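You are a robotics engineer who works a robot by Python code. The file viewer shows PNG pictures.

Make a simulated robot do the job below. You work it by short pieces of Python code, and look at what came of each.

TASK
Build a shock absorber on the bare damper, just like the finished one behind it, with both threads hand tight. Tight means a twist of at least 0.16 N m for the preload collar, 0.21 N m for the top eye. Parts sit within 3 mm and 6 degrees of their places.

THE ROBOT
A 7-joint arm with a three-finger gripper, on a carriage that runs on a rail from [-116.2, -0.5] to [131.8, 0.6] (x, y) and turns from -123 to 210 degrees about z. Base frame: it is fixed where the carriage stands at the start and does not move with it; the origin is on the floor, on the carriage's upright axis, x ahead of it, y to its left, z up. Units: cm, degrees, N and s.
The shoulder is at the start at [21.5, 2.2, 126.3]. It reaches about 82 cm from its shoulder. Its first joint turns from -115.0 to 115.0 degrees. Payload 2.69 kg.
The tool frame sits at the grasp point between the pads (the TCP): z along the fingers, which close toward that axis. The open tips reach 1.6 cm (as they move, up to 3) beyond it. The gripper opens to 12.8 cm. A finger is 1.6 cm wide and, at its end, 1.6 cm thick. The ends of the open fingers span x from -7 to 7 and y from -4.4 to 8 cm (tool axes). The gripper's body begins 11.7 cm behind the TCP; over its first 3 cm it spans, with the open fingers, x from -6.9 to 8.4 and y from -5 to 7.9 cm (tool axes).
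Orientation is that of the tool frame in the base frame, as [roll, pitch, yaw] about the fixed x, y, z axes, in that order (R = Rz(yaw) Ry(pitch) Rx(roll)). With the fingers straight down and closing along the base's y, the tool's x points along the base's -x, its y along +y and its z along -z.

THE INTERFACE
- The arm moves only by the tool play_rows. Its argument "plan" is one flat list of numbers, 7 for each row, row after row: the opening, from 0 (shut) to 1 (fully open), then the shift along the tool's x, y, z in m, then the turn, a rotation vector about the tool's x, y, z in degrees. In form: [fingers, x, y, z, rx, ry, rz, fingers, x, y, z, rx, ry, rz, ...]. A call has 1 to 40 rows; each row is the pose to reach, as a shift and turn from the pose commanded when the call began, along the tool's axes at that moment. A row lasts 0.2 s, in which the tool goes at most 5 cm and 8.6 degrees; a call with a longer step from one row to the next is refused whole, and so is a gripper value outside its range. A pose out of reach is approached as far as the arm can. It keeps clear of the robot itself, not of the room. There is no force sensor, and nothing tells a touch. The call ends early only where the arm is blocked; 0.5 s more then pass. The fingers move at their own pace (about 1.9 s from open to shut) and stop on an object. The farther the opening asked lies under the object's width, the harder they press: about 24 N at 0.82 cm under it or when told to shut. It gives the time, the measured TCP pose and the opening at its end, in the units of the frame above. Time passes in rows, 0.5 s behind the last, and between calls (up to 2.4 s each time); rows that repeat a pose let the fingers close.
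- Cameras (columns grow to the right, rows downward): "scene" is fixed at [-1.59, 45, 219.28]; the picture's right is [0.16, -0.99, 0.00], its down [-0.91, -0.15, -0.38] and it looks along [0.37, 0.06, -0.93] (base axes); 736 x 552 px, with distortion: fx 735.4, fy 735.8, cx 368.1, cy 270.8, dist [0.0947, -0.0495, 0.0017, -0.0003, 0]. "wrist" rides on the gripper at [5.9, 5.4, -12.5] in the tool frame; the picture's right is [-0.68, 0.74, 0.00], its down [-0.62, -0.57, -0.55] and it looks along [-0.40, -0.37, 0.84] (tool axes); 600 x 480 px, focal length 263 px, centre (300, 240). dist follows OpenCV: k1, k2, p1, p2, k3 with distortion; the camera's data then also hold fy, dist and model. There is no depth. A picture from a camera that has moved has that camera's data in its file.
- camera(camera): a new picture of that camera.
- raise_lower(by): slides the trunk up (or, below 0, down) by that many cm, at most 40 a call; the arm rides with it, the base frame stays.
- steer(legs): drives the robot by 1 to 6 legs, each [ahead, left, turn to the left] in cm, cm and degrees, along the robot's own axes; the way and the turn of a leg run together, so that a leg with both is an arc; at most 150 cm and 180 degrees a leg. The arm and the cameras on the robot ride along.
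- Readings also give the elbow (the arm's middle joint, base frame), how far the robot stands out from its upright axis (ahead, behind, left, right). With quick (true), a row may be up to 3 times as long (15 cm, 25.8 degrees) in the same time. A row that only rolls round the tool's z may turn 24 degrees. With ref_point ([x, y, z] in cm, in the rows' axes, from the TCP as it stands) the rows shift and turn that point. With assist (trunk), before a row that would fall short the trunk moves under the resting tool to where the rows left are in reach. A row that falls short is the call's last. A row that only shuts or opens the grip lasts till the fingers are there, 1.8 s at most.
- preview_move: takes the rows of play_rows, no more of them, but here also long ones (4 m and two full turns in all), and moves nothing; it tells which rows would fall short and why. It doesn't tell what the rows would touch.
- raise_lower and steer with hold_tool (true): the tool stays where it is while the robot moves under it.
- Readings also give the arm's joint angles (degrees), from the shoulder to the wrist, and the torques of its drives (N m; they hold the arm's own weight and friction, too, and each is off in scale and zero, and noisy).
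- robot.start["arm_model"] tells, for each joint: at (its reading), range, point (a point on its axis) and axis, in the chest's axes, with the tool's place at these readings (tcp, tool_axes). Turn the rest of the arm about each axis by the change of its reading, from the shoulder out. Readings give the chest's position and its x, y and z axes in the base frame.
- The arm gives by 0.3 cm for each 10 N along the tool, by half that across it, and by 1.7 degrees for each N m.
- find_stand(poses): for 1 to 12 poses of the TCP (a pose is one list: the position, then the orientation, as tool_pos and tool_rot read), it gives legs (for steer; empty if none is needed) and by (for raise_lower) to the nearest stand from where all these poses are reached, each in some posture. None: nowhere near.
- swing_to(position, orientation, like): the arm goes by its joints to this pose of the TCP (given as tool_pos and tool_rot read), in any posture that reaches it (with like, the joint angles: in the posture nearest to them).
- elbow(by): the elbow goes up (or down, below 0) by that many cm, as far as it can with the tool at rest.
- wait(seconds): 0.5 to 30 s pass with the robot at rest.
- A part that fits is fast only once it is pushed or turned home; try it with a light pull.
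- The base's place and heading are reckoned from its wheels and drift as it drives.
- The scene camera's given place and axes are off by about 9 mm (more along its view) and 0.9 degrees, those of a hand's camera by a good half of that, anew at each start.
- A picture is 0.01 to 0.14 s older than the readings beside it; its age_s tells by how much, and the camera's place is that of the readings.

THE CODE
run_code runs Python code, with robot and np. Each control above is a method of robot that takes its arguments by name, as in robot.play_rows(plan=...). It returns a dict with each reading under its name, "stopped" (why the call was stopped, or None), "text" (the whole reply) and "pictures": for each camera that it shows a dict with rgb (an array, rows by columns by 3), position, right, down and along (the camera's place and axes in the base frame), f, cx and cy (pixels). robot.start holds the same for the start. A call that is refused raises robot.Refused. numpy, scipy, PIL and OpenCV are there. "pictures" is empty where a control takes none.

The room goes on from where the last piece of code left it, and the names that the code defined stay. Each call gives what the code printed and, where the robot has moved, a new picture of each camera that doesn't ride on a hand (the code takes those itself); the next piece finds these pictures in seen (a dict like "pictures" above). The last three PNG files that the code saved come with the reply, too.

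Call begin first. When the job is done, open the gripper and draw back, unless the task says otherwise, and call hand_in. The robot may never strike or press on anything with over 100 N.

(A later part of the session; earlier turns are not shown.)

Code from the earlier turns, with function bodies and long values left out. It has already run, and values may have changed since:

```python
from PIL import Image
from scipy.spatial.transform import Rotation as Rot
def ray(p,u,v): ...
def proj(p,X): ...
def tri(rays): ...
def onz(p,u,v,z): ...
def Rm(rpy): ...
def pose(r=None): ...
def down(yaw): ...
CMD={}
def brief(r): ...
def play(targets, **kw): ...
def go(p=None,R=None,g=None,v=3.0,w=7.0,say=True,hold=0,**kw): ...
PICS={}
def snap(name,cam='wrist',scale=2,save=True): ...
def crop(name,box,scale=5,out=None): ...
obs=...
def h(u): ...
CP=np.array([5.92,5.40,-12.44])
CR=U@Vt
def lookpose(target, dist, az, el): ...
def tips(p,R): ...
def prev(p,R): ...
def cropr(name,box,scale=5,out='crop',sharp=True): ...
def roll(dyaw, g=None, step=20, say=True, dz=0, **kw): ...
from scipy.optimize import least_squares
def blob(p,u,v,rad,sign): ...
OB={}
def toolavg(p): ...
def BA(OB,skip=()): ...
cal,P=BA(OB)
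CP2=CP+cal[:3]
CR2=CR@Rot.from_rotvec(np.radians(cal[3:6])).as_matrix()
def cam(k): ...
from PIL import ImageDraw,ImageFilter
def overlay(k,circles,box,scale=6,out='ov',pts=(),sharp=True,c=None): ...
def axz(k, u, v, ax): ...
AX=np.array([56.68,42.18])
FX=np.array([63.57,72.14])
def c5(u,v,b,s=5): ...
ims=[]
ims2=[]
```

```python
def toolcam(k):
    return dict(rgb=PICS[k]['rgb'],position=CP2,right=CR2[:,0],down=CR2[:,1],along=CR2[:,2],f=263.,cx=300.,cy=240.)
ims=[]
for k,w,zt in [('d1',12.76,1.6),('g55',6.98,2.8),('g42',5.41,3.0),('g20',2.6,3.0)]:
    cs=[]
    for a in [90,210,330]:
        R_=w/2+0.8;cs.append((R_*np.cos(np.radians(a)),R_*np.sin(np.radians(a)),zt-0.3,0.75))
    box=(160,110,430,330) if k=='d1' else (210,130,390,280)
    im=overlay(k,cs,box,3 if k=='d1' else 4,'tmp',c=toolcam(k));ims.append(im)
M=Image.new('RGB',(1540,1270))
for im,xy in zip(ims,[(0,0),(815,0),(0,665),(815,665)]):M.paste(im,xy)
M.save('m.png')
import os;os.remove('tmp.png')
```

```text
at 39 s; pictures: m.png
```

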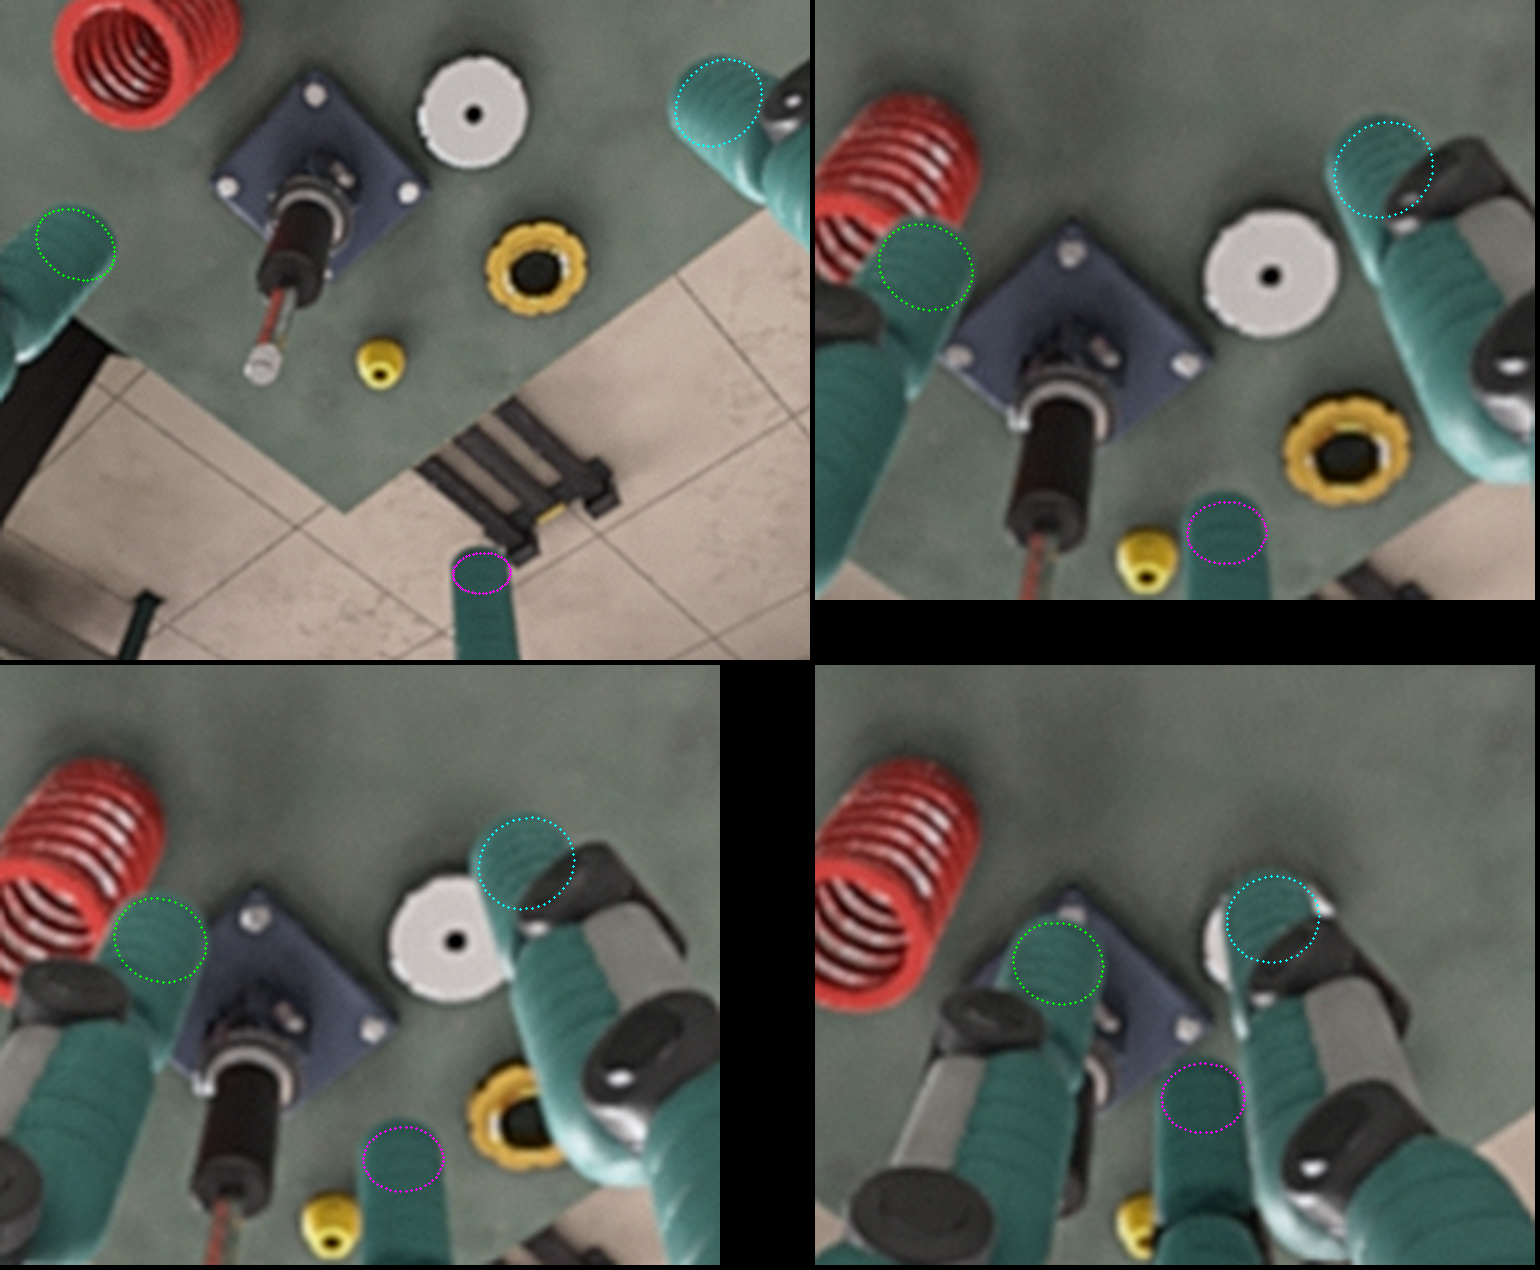

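```python
print('table',tri([ray(cam('d0'),351.75,310.75),ray(cam('b2'),334.75,293.75),ray(cam('b1'),546.75,68.75)]))
print('corner',tri([ray(cam(k),*h(u)) for k,u in dict(d1=(551,562),d2=(648,503),b3=(619,521)).items()]))
X,res=tri([ray(cam(k),*h(u)) for k,u in obs['collar'].items()]);print(X,res)
go([62,50,108],g=0.62);roll(150)
go([X[0],X[1],108]);go([X[0],X[1],92],hold=1);snap('e1')
overlay('e1',[(X[0],X[1],81.25,2.65),(X[0],X[1],79.8,2.65),(X[0],X[1],81.6,1.6)],(240,110,360,230),8,'ov1')
```

```text
table (array([31.93323921, 65.17646624, 79.97207634]), [np.float64(0.2184132606274637), np.float64(0.28114229931396806), np.float64(0.1341895670069859)])
corner (array([74.24171322, 25.97653515, 79.86530299]), [np.float64(0.044697361812609505), np.float64(0.0043810277764701035), np.float64(0.0414958270111132)])
[68.16504165 47.7055554  80.6735867 ] [np.float64(0.046888234363532205), np.float64(0.09738328637603436), np.float64(0.049590326810019875), np.float64(0.06752425833144832)]
t 40.3 pos [61.89, 50.06, 107.97] rot [180.0, -0.1, -179.9] w 7.9 stop None
   q [42.6, -55.5, 19.5, 101.6, -18.9, 69.2, 72.7] tq [-0.05, 0.59, -10.19, -5.65, -0.04, 0.18, 0.08]
t 42.3 pos [62.06, 50.06, 108.06] rot [-179.9, -0.4, -29.5] w 7.9 stop None
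   q [45.3, -59.2, 20.7, 99.5, -19.9, 70.4, -76.7] tq [-0.06, 0.57, -10.76, -5.66, -0.08, 0.2, 0.03]
t 43.4 pos [68.21, 47.79, 108.03] rot [-179.9, -0.2, -29.9] w 7.9 stop None
   q [55.1, -60.9, 21.1, 99.3, -19.7, 70.1, -84.4] tq [0.49, -0.13, -11.11, -4.99, -0.1, 0.25, 0.07]
t 45.2 pos [68.31, 47.87, 92.01] rot [-179.8, -0.4, -29.9] w 7.9 stop None
   q [58.8, -65.3, 41.7, 108.1, -9.8, 35.2, -72.8] tq [0.87, -0.37, -12.77, -3.54, 0.1, 0.01, 0.05]
at 45 s; pictures: scene, e1.png, ov1.png
```

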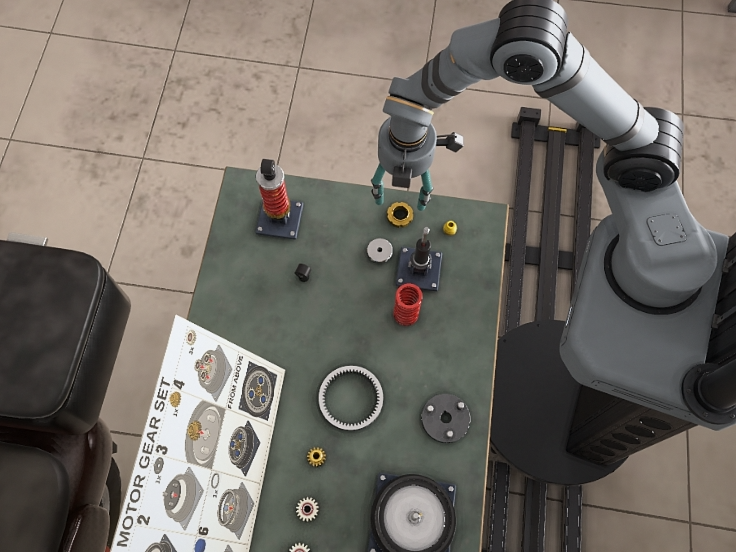

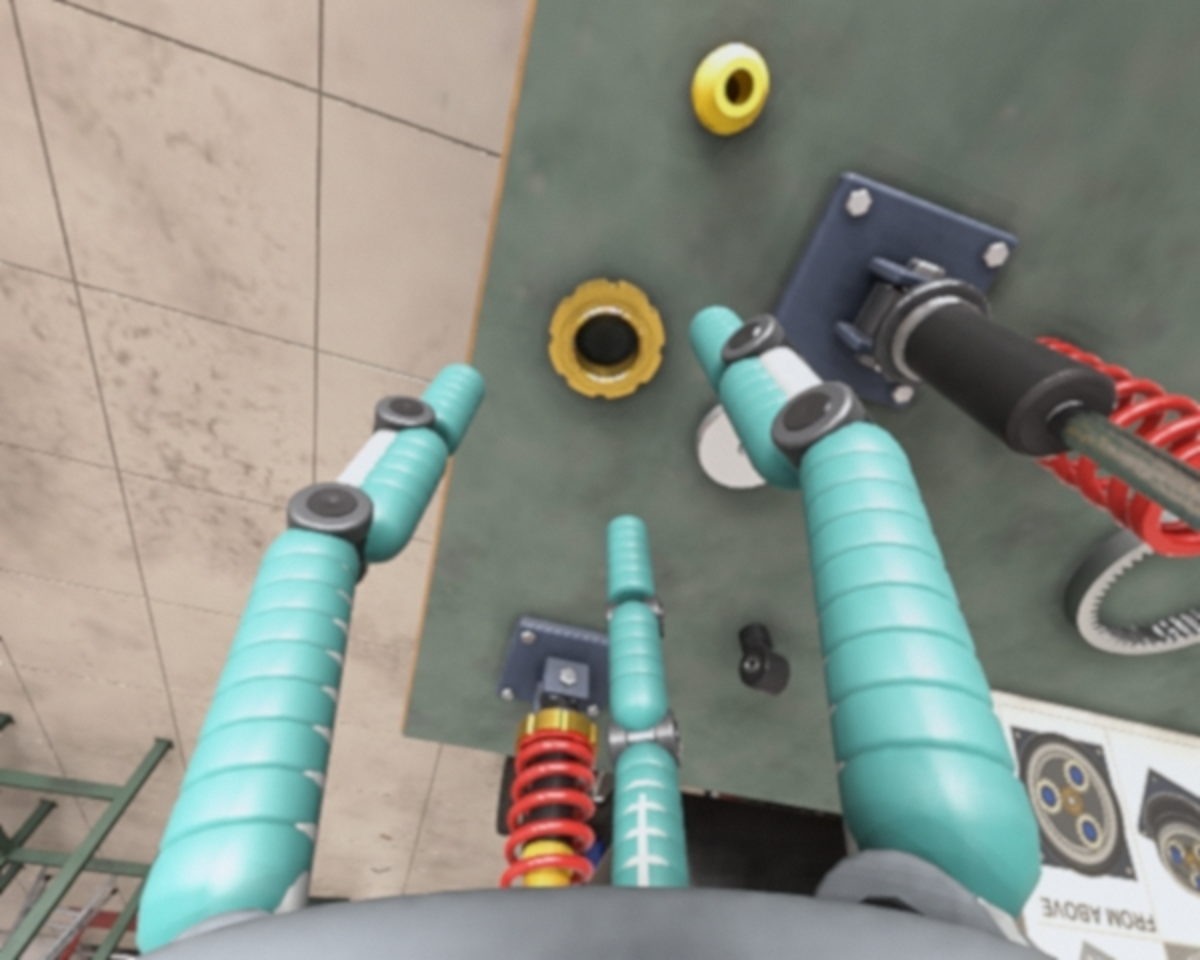

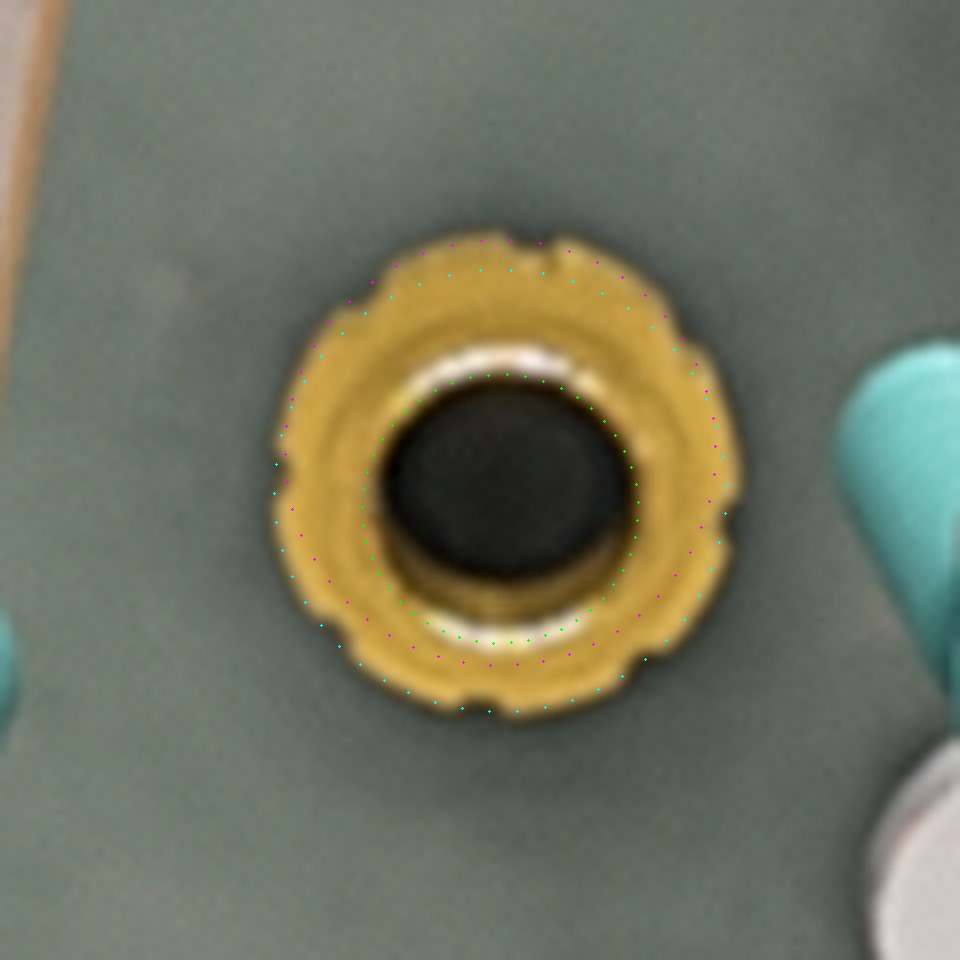

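```python
def meas():
    p=snap('_',save=False);return toolavg(p)
def resync(gain=0.8,z=True,say=True):
    t,R=meas();e=t-CMD['p'];rv=Rot.from_matrix(R@CMD['R'].T).as_rotvec()
    if not z:e[2]=0
    if say:print('err',e.round(2),np.degrees(rv).round(2))
    CMD['p']=CMD['p']+gain*e;CMD['R']=Rot.from_rotvec(gain*rv).as_matrix()@CMD['R']
c=cam('e1');b=(240,110)
for uv in [(530,270),(688,365),(728,520),(637,660),(483,705),(343,632),(287,470),(365,325)]:
    q=onz(c,*c5(*uv,b,8),81.3);print(q.round(2),np.degrees(np.arctan2(q[1]-47.72,q[0]-68.1))%45)
print(onz(c,*c5(507,492,b,8),81.3))
resync()
go([68.1,47.72,86.5],down(-30),hold=1);snap('e2');resync()
overlay('e2',[(68.1,47.72,81.3,2.65),(68.1,47.72,79.9,2.65),(68.1,47.72,81.7,1.6)],(240,130,360,250),8,'ov1')
```

```text
[68.67 45.07 81.3 ] 12.057187300432446
[66.64 45.52 81.3 ] 11.45019179591533
[65.56 47.06 81.3 ] 14.496698724551408
[65.98 49.05 81.3 ] 13.00346265407984
[67.6  50.19 81.3 ] 11.568931588116456
[69.51 49.79 81.3 ] 10.813381216201797
[70.66 48.06 81.3 ] 7.571365410768271
[70.24 46.2  81.3 ] 9.593054701351988
[68.13901983 47.53180673 81.3       ]
err [0.08 0.08 0.1 ] [-0.08 -0.4   0.1 ]
t 46.1 pos [68.09, 47.74, 86.37] rot [179.8, 0.0, -29.9] w 7.9 stop None
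   q [59.1, -65.6, 50.8, 107.1, -6.4, 25.9, -71.2] tq [0.93, -0.21, -13.32, -2.62, 0.11, 0.06, 0.04]
err [-0.09 -0.05 -0.  ] [-0.17  0.13  0.1 ]
at 46 s; pictures: scene, e2.png, ov1.png
```

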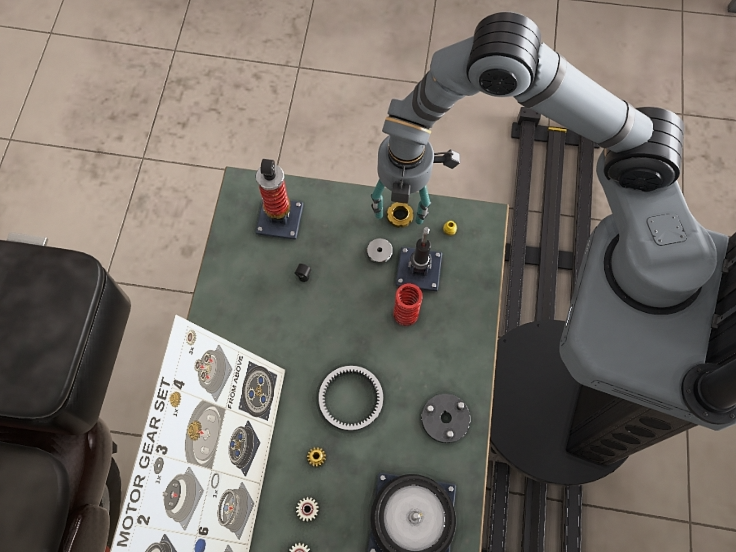

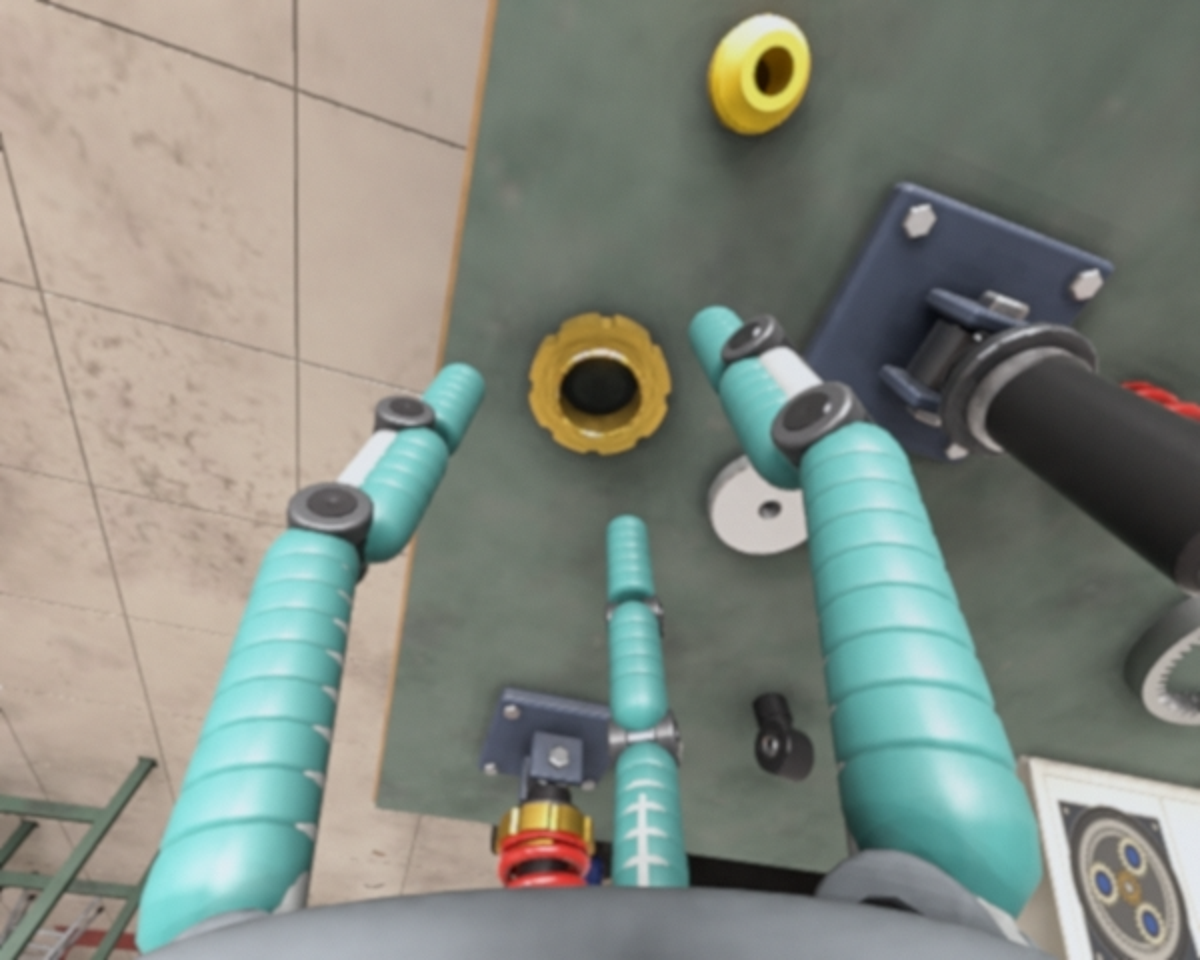

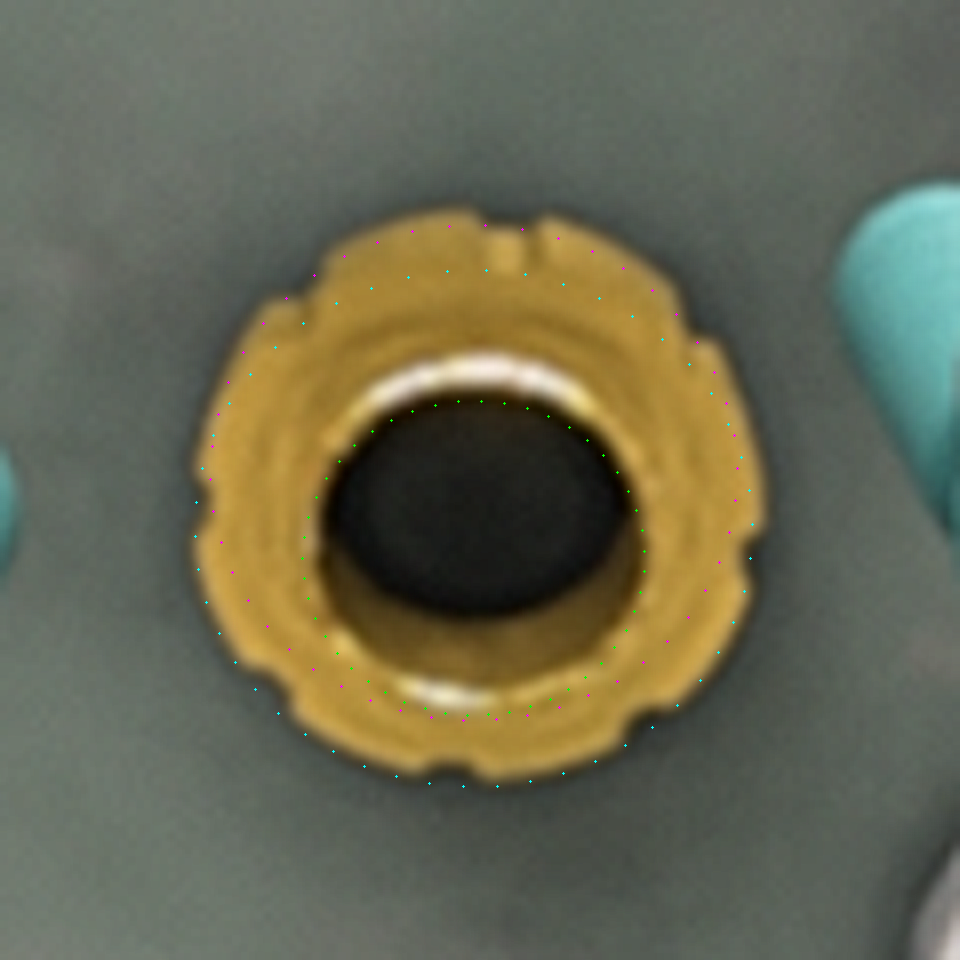

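```python
go([68.1,47.62,84.5],down(-26),g=0.52,hold=1);resync(0.5)
go([68.1,47.62,83.05],down(-26),v=0.7,hold=1);resync(0.0)
snap('e3')
go(g=0.40,hold=2);go(g=0.3,hold=3);snap('e4');resync(0)
```

```text
t 46.8 pos [68.06, 47.63, 84.42] rot [-179.9, 0.1, -26.0] w 6.63 stop None
   q [59.4, -65.9, 54.1, 106.5, -5.3, 22.3, -74.4] tq [0.88, -0.13, -13.66, -2.45, 0.04, 0.06, 0.09]
err [-0.08 -0.04  0.05] [0.16 0.16 0.02]
t 48.1 pos [68.11, 47.72, 83.02] rot [-179.9, 0.1, -26.0] w 6.63 stop None
   q [60.1, -66.6, 56.1, 105.3, -5.0, 21.4, -74.2] tq [0.16, 0.59, -12.9, -2.87, -0.04, 0.25, -0.03]
err [0.   0.03 0.04] [ 0.14  0.12 -0.1 ]
t 49.0 pos [68.11, 47.73, 83.02] rot [-179.9, 0.1, -26.0] w 5.37 stop None
   q [60.1, -66.6, 56.1, 105.3, -4.9, 21.4, -74.2] tq [0.82, 0.36, -13.5, -2.38, 0.0, 0.15, 0.02]
t 50.4 pos [68.11, 47.73, 83.02] rot [-179.9, 0.1, -26.0] w 5.3 stop None
   q [60.1, -66.6, 56.1, 105.3, -4.9, 21.4, -74.3] tq [0.58, 0.32, -13.41, -2.58, -0.01, 0.14, 0.01]
err [-0.    0.04  0.04] [ 0.16  0.13 -0.1 ]
at 50 s; pictures: scene, e3.png, e4.png
```

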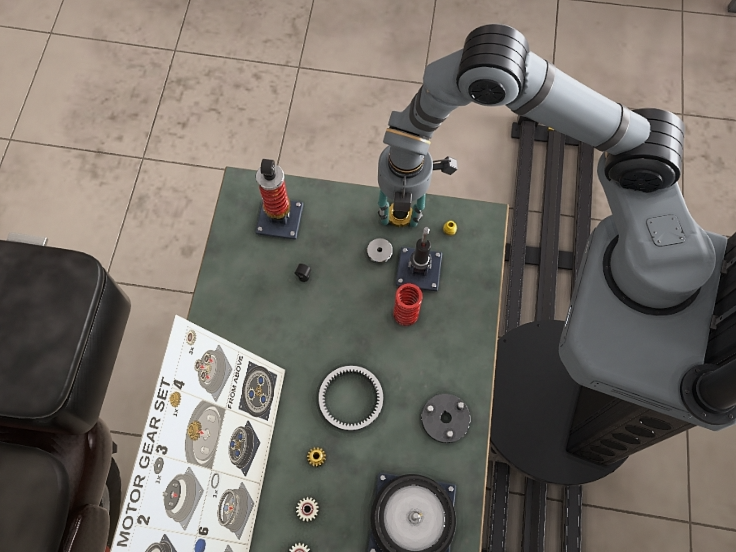

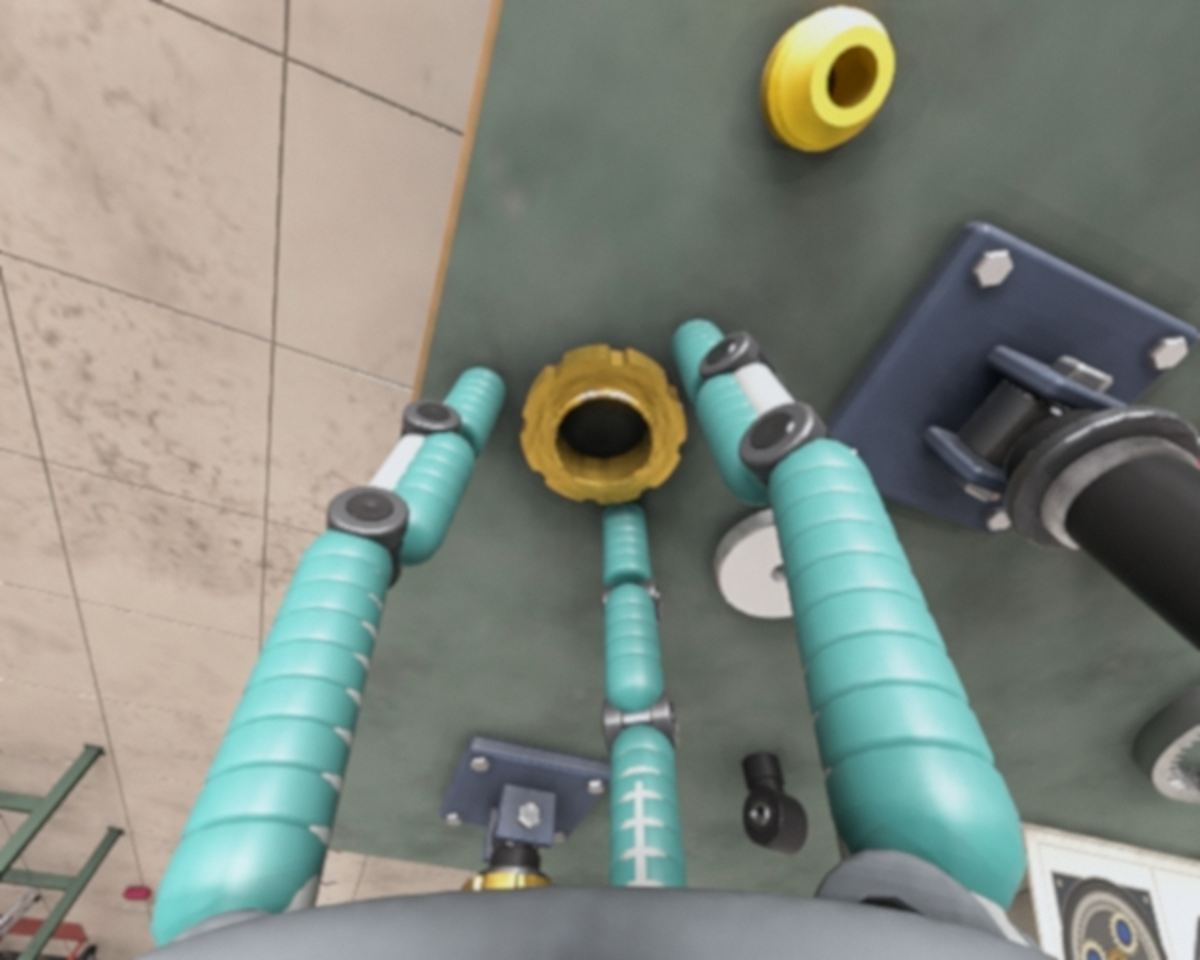

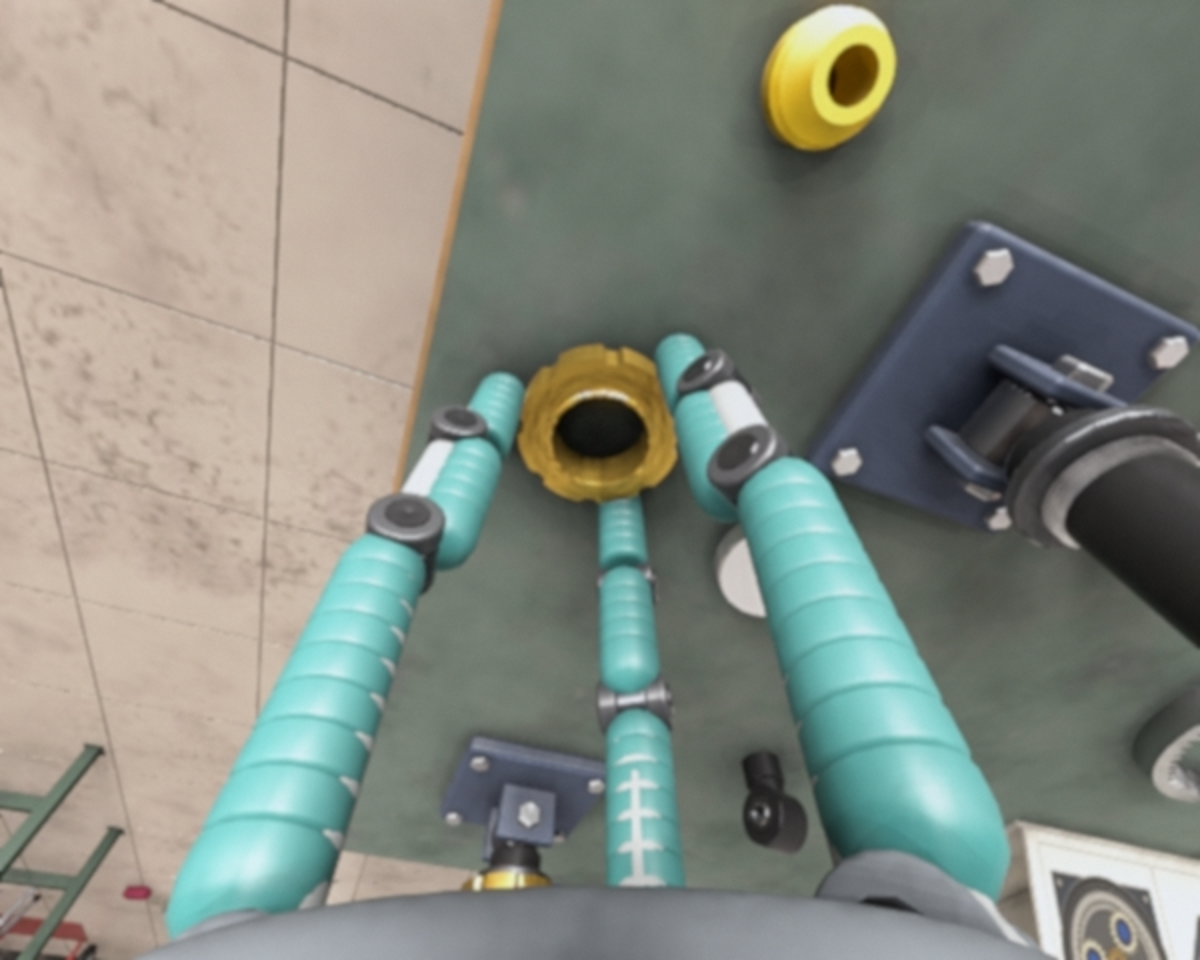

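```python
go([68.1,47.62,86],v=1);go([68.1,47.62,105]);snap('f1',save=False)
overlay('f1',[(0,0,1.8,2.68),(0,0,3.2,2.68),(0,0,1.4,1.6)],(245,160,355,270),8,'ov1',c=toolcam('f1'))
go([*AX,105],down(-26),hold=1);resync();go([*AX,104],down(-26),hold=1);snap('f2');resync(0.5)
overlay('f2',[(*AX,99.1,.55),(*AX,92.2,1.3),(*AX,85.4,2.05)],(245,130,355,260),8,'ov2')
```

```text
t 51.5 pos [68.27, 47.64, 85.9] rot [-179.9, 0.1, -26.1] w 5.3 stop None
   q [59.8, -66.2, 50.9, 107.1, -6.0, 25.3, -75.2] tq [0.0, 0.36, -13.22, -3.06, -0.02, 0.15, -0.01]
t 53.5 pos [68.18, 47.63, 105.0] rot [180.0, 0.1, -26.0] w 5.3 stop None
   q [53.5, -58.7, 22.3, 104.4, -16.6, 62.2, -86.7] tq [0.56, 0.21, -10.7, -5.14, 0.04, 0.04, 0.05]
t 55.2 pos [56.79, 42.33, 104.97] rot [-180.0, -0.2, -26.1] w 5.3 stop None
   q [48.0, -73.5, 12.4, 120.4, -14.9, 55.3, -63.8] tq [0.98, 0.4, -8.49, -4.88, 0.09, 0.02, 0.0]
err [ 0.05  0.07 -0.01] [-0.11 -0.1  -0.1 ]
t 55.8 pos [56.65, 42.21, 103.86] rot [-179.9, -0.2, -26.2] w 5.3 stop None
   q [48.3, -74.1, 13.5, 121.6, -14.1, 52.3, -62.7] tq [1.1, 0.2, -8.82, -4.68, 0.08, 0.03, 0.03]
err [-0.11 -0.   -0.11] [-0.04 -0.14 -0.21]
at 56 s; pictures: scene, ov1.png, f2.png, ov2.png
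```

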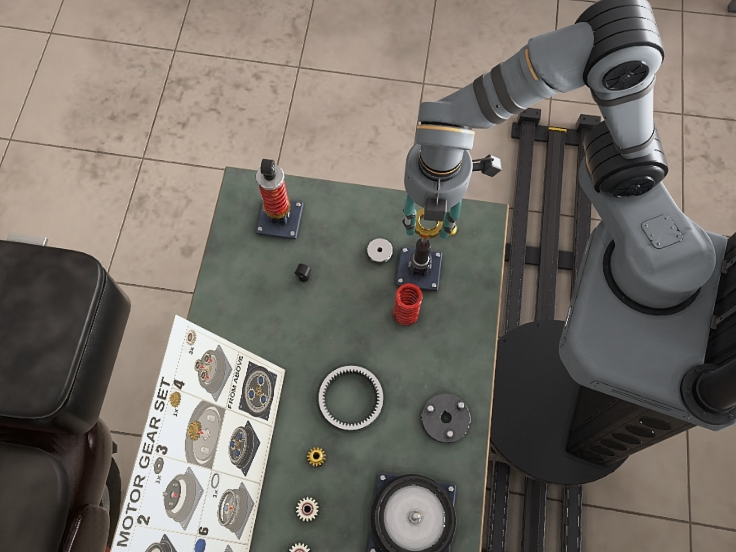

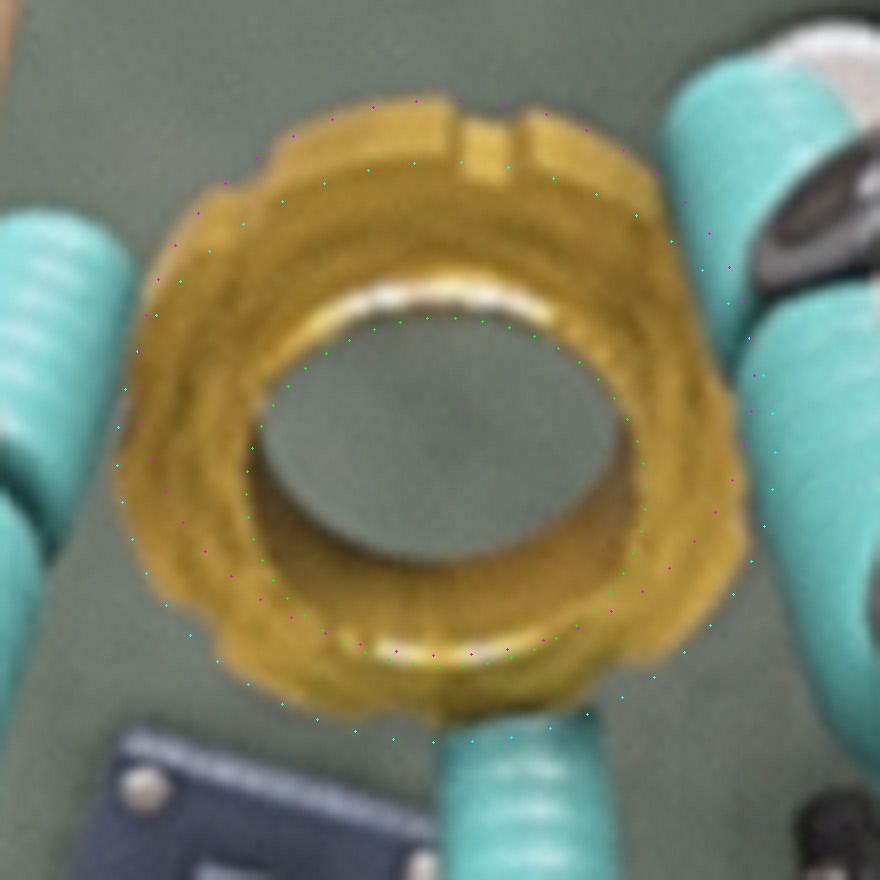

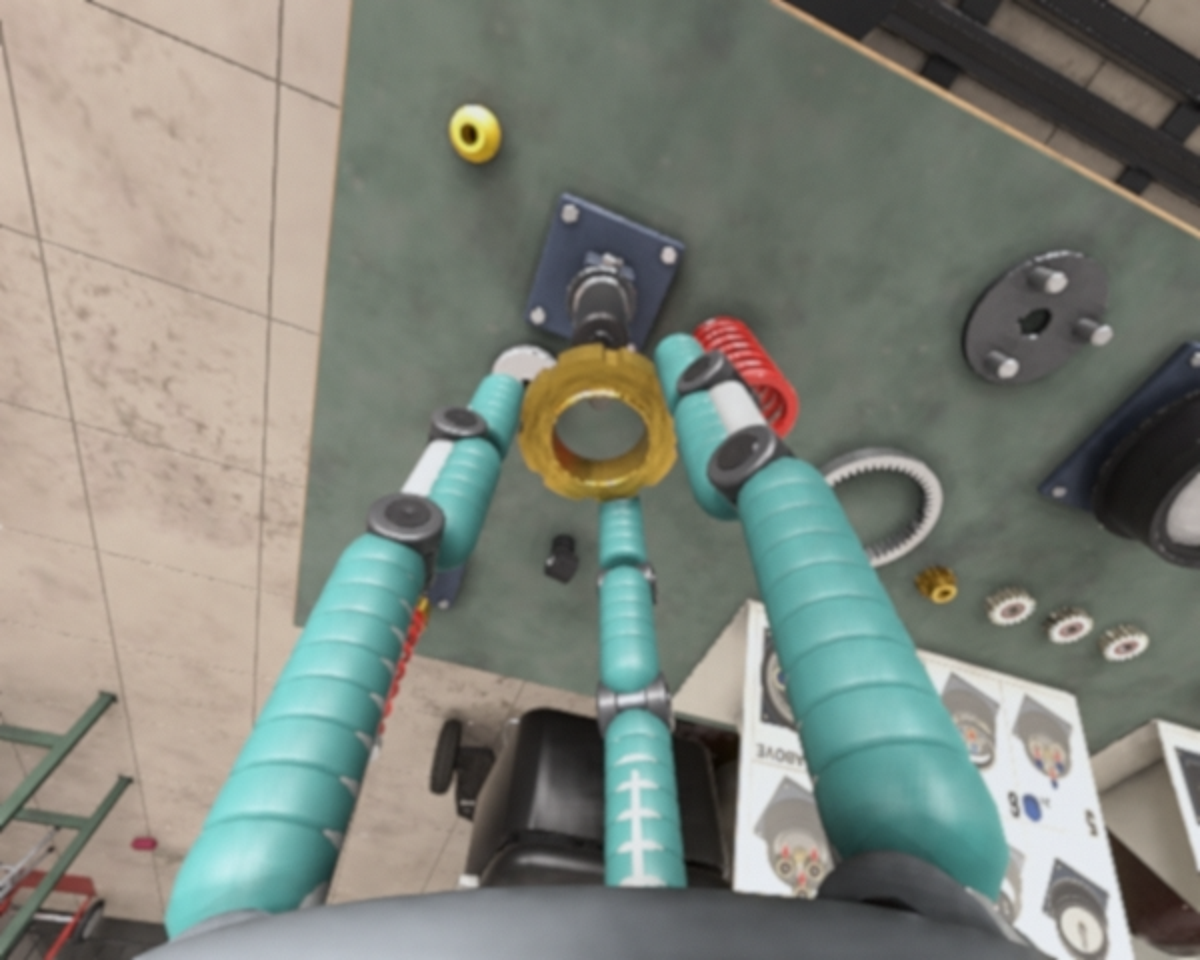

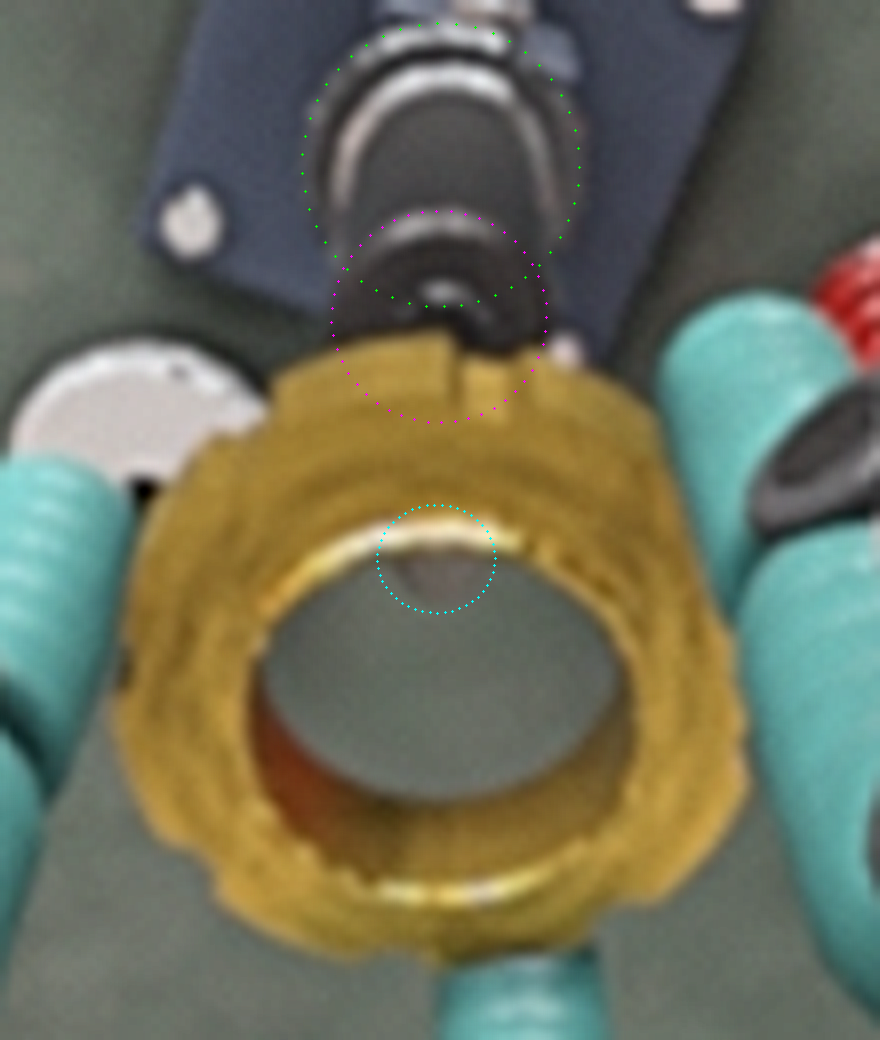

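```python
roll(91);resync(0.5);go([*AX,100],down(65),v=1.5,hold=1);snap('f3',save=False);resync(0.5)
go([*AX,96.3],down(65),v=1.0,hold=1);snap('f4');resync(0.5)
overlay('f3',[(*AX,99.1,.55),(*AX,92.2,1.3),(*AX,85.4,2.05)],(245,130,355,260),8,'ov1')
overlay('f4',[(*AX,99.1,.55),(*AX,92.2,1.3),(*AX,85.4,2.05)],(245,130,355,300),7,'ov2')
```

```text
t 57.4 pos [56.66, 42.27, 103.81] rot [-179.7, -0.3, 64.7] w 5.3 stop None
   q [48.8, -74.4, 13.3, 121.9, -13.5, 51.6, -153.8] tq [0.82, -0.05, -8.65, -4.71, 0.07, 0.04, 0.04]
err [ 0.02  0.06 -0.05] [ 0.32  0.21 -0.23]
t 58.6 pos [56.74, 42.05, 99.91] rot [-179.8, -0.1, 65.1] w 5.3 stop None
   q [53.6, -79.8, 21.1, 122.3, -10.8, 42.4, -151.2] tq [0.16, 0.44, -9.95, -4.34, -0.08, 0.17, 0.05]
err [ 0.03 -0.11 -0.02] [0.11 0.16 0.14]
t 59.7 pos [56.84, 42.24, 96.25] rot [-179.9, -0.1, 65.2] w 5.3 stop None
   q [54.5, -80.5, 27.2, 123.8, -8.3, 33.4, -148.9] tq [1.05, 0.06, -10.59, -3.5, 0.01, 0.06, 0.04]
err [ 0.09  0.   -0.02] [0.07 0.13 0.13]
at 60 s; pictures: scene, f4.png, ov1.png, ov2.png
```

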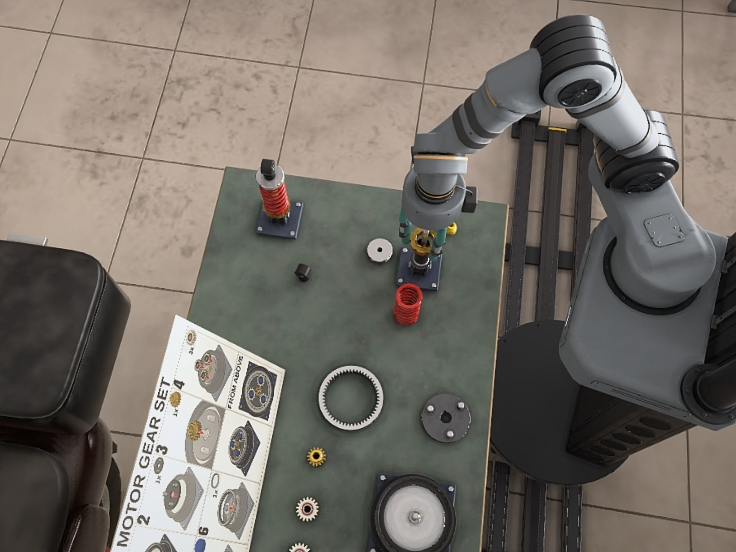

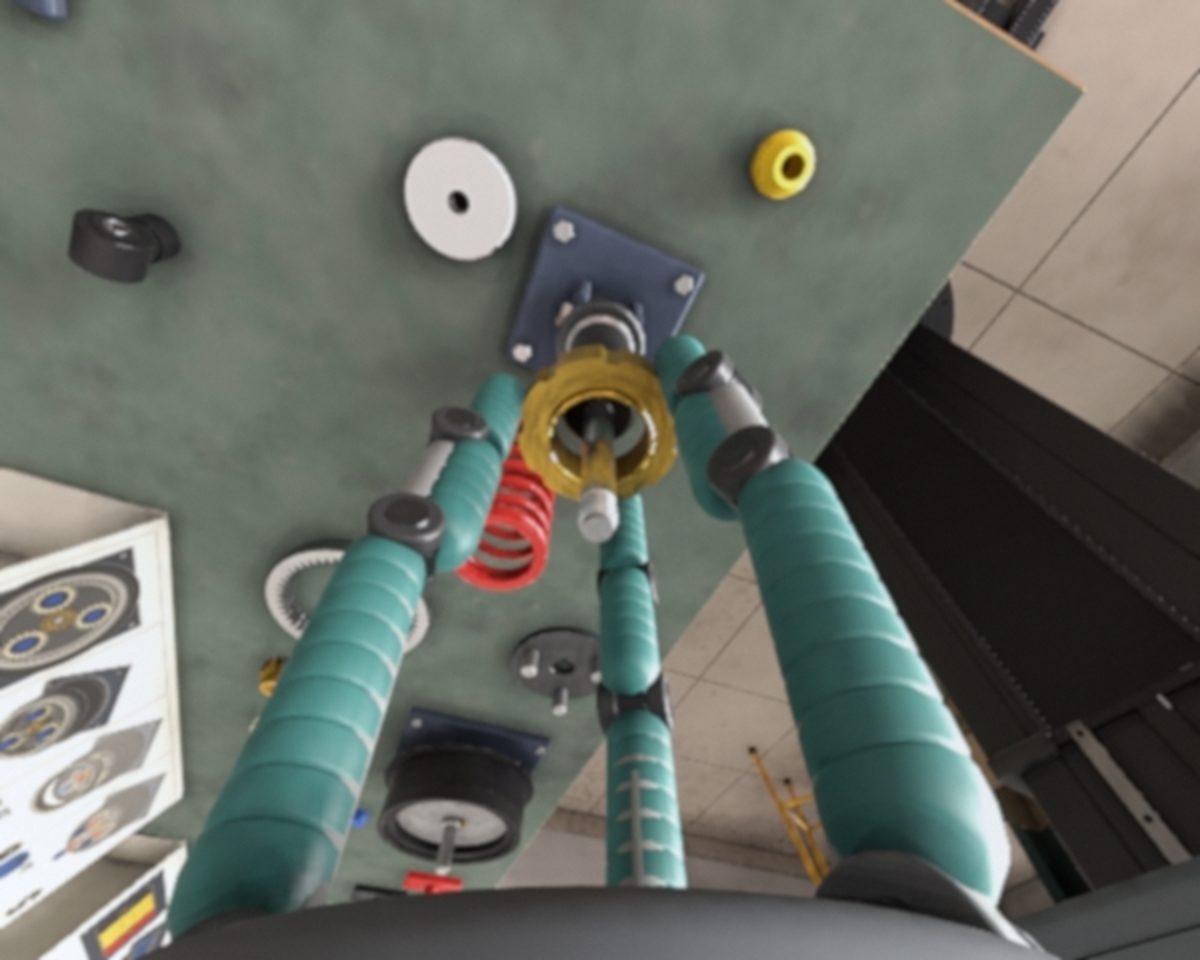

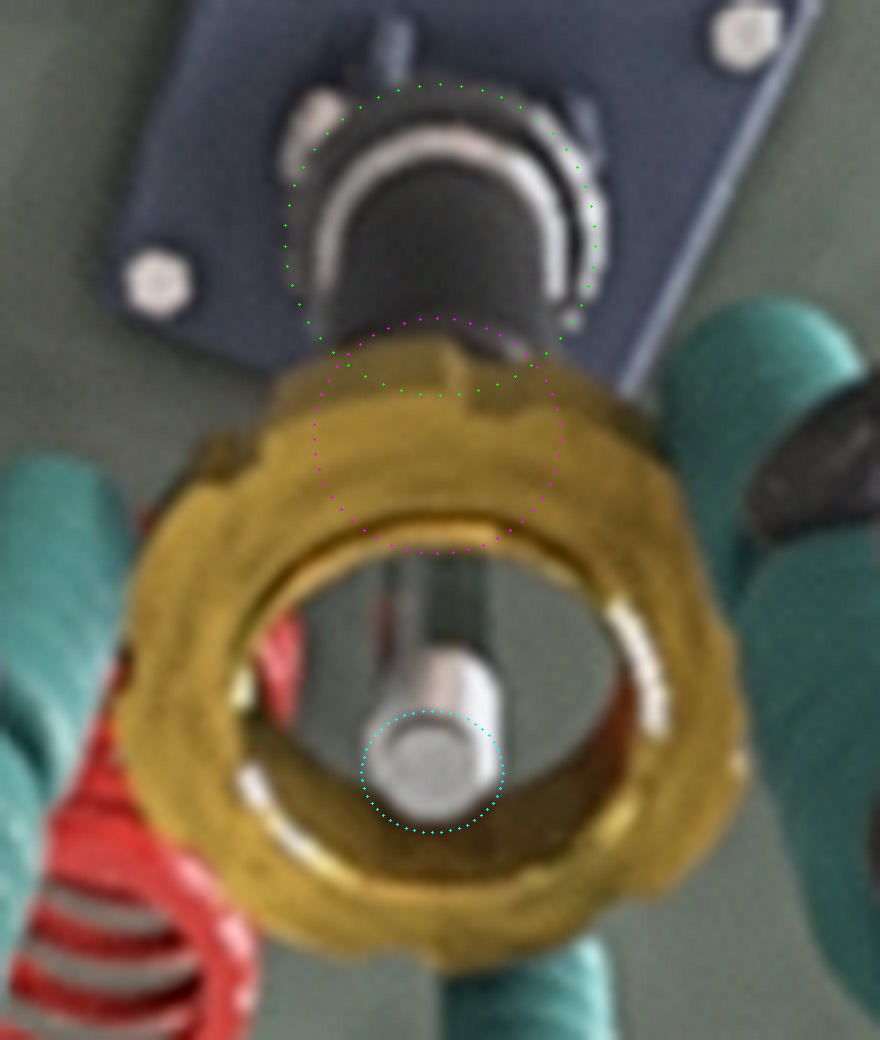

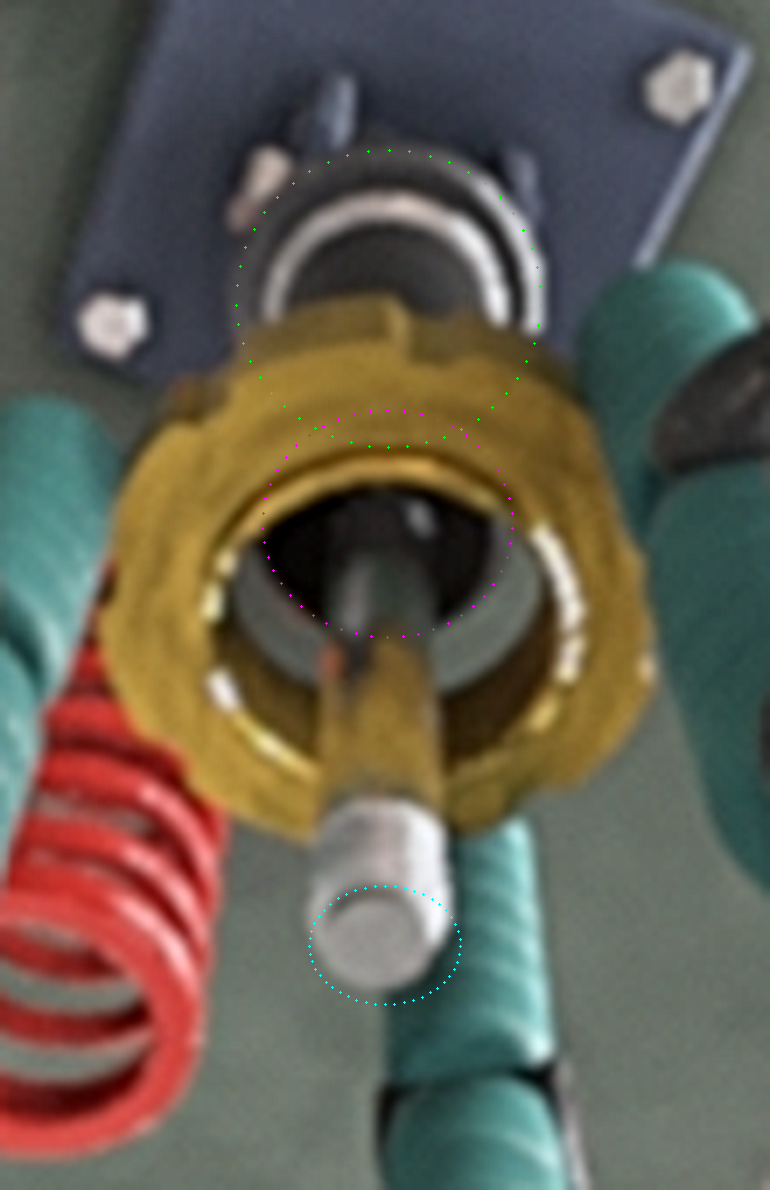

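```python
go([*AX,93],down(65),v=0.6,hold=1);resync(0.5)
go([*AX,90.6],down(65),v=0.8,hold=1);snap('f5');resync(0.5)
overlay('e3',[(*AX,85.3,2.05),(*AX,85.3,1.55),(*AX,86.0,1.55),(*AX,86.0,1.3)],(480,170,600,300),8,'ov1')
overlay('e2',[(*AX,85.3,2.05),(*AX,85.3,1.55),(*AX,86.0,1.55),(*AX,86.0,1.3)],(450,130,570,260),8,'ov2')
```

```text
t 61.3 pos [56.64, 42.23, 92.95] rot [179.7, -0.2, 65.0] w 5.3 stop None
   q [54.9, -81.6, 33.0, 124.4, -7.6, 26.1, -145.1] tq [0.24, 0.12, -11.28, -2.84, -0.11, 0.22, 0.07]
err [-0.06  0.04 -0.01] [ 0.06 -0.35  0.07]
t 62.3 pos [56.75, 42.26, 90.69] rot [-179.8, 0.2, 65.0] w 5.3 stop None
   q [55.6, -81.8, 37.5, 124.2, -4.8, 21.1, -145.7] tq [0.79, 0.02, -11.38, -2.36, -0.09, 0.13, 0.07]
err [ 0.09 -0.04  0.16] [-0.11  0.21  0.08]
at 62 s; pictures: scene, f5.png, ov1.png, ov2.png
```

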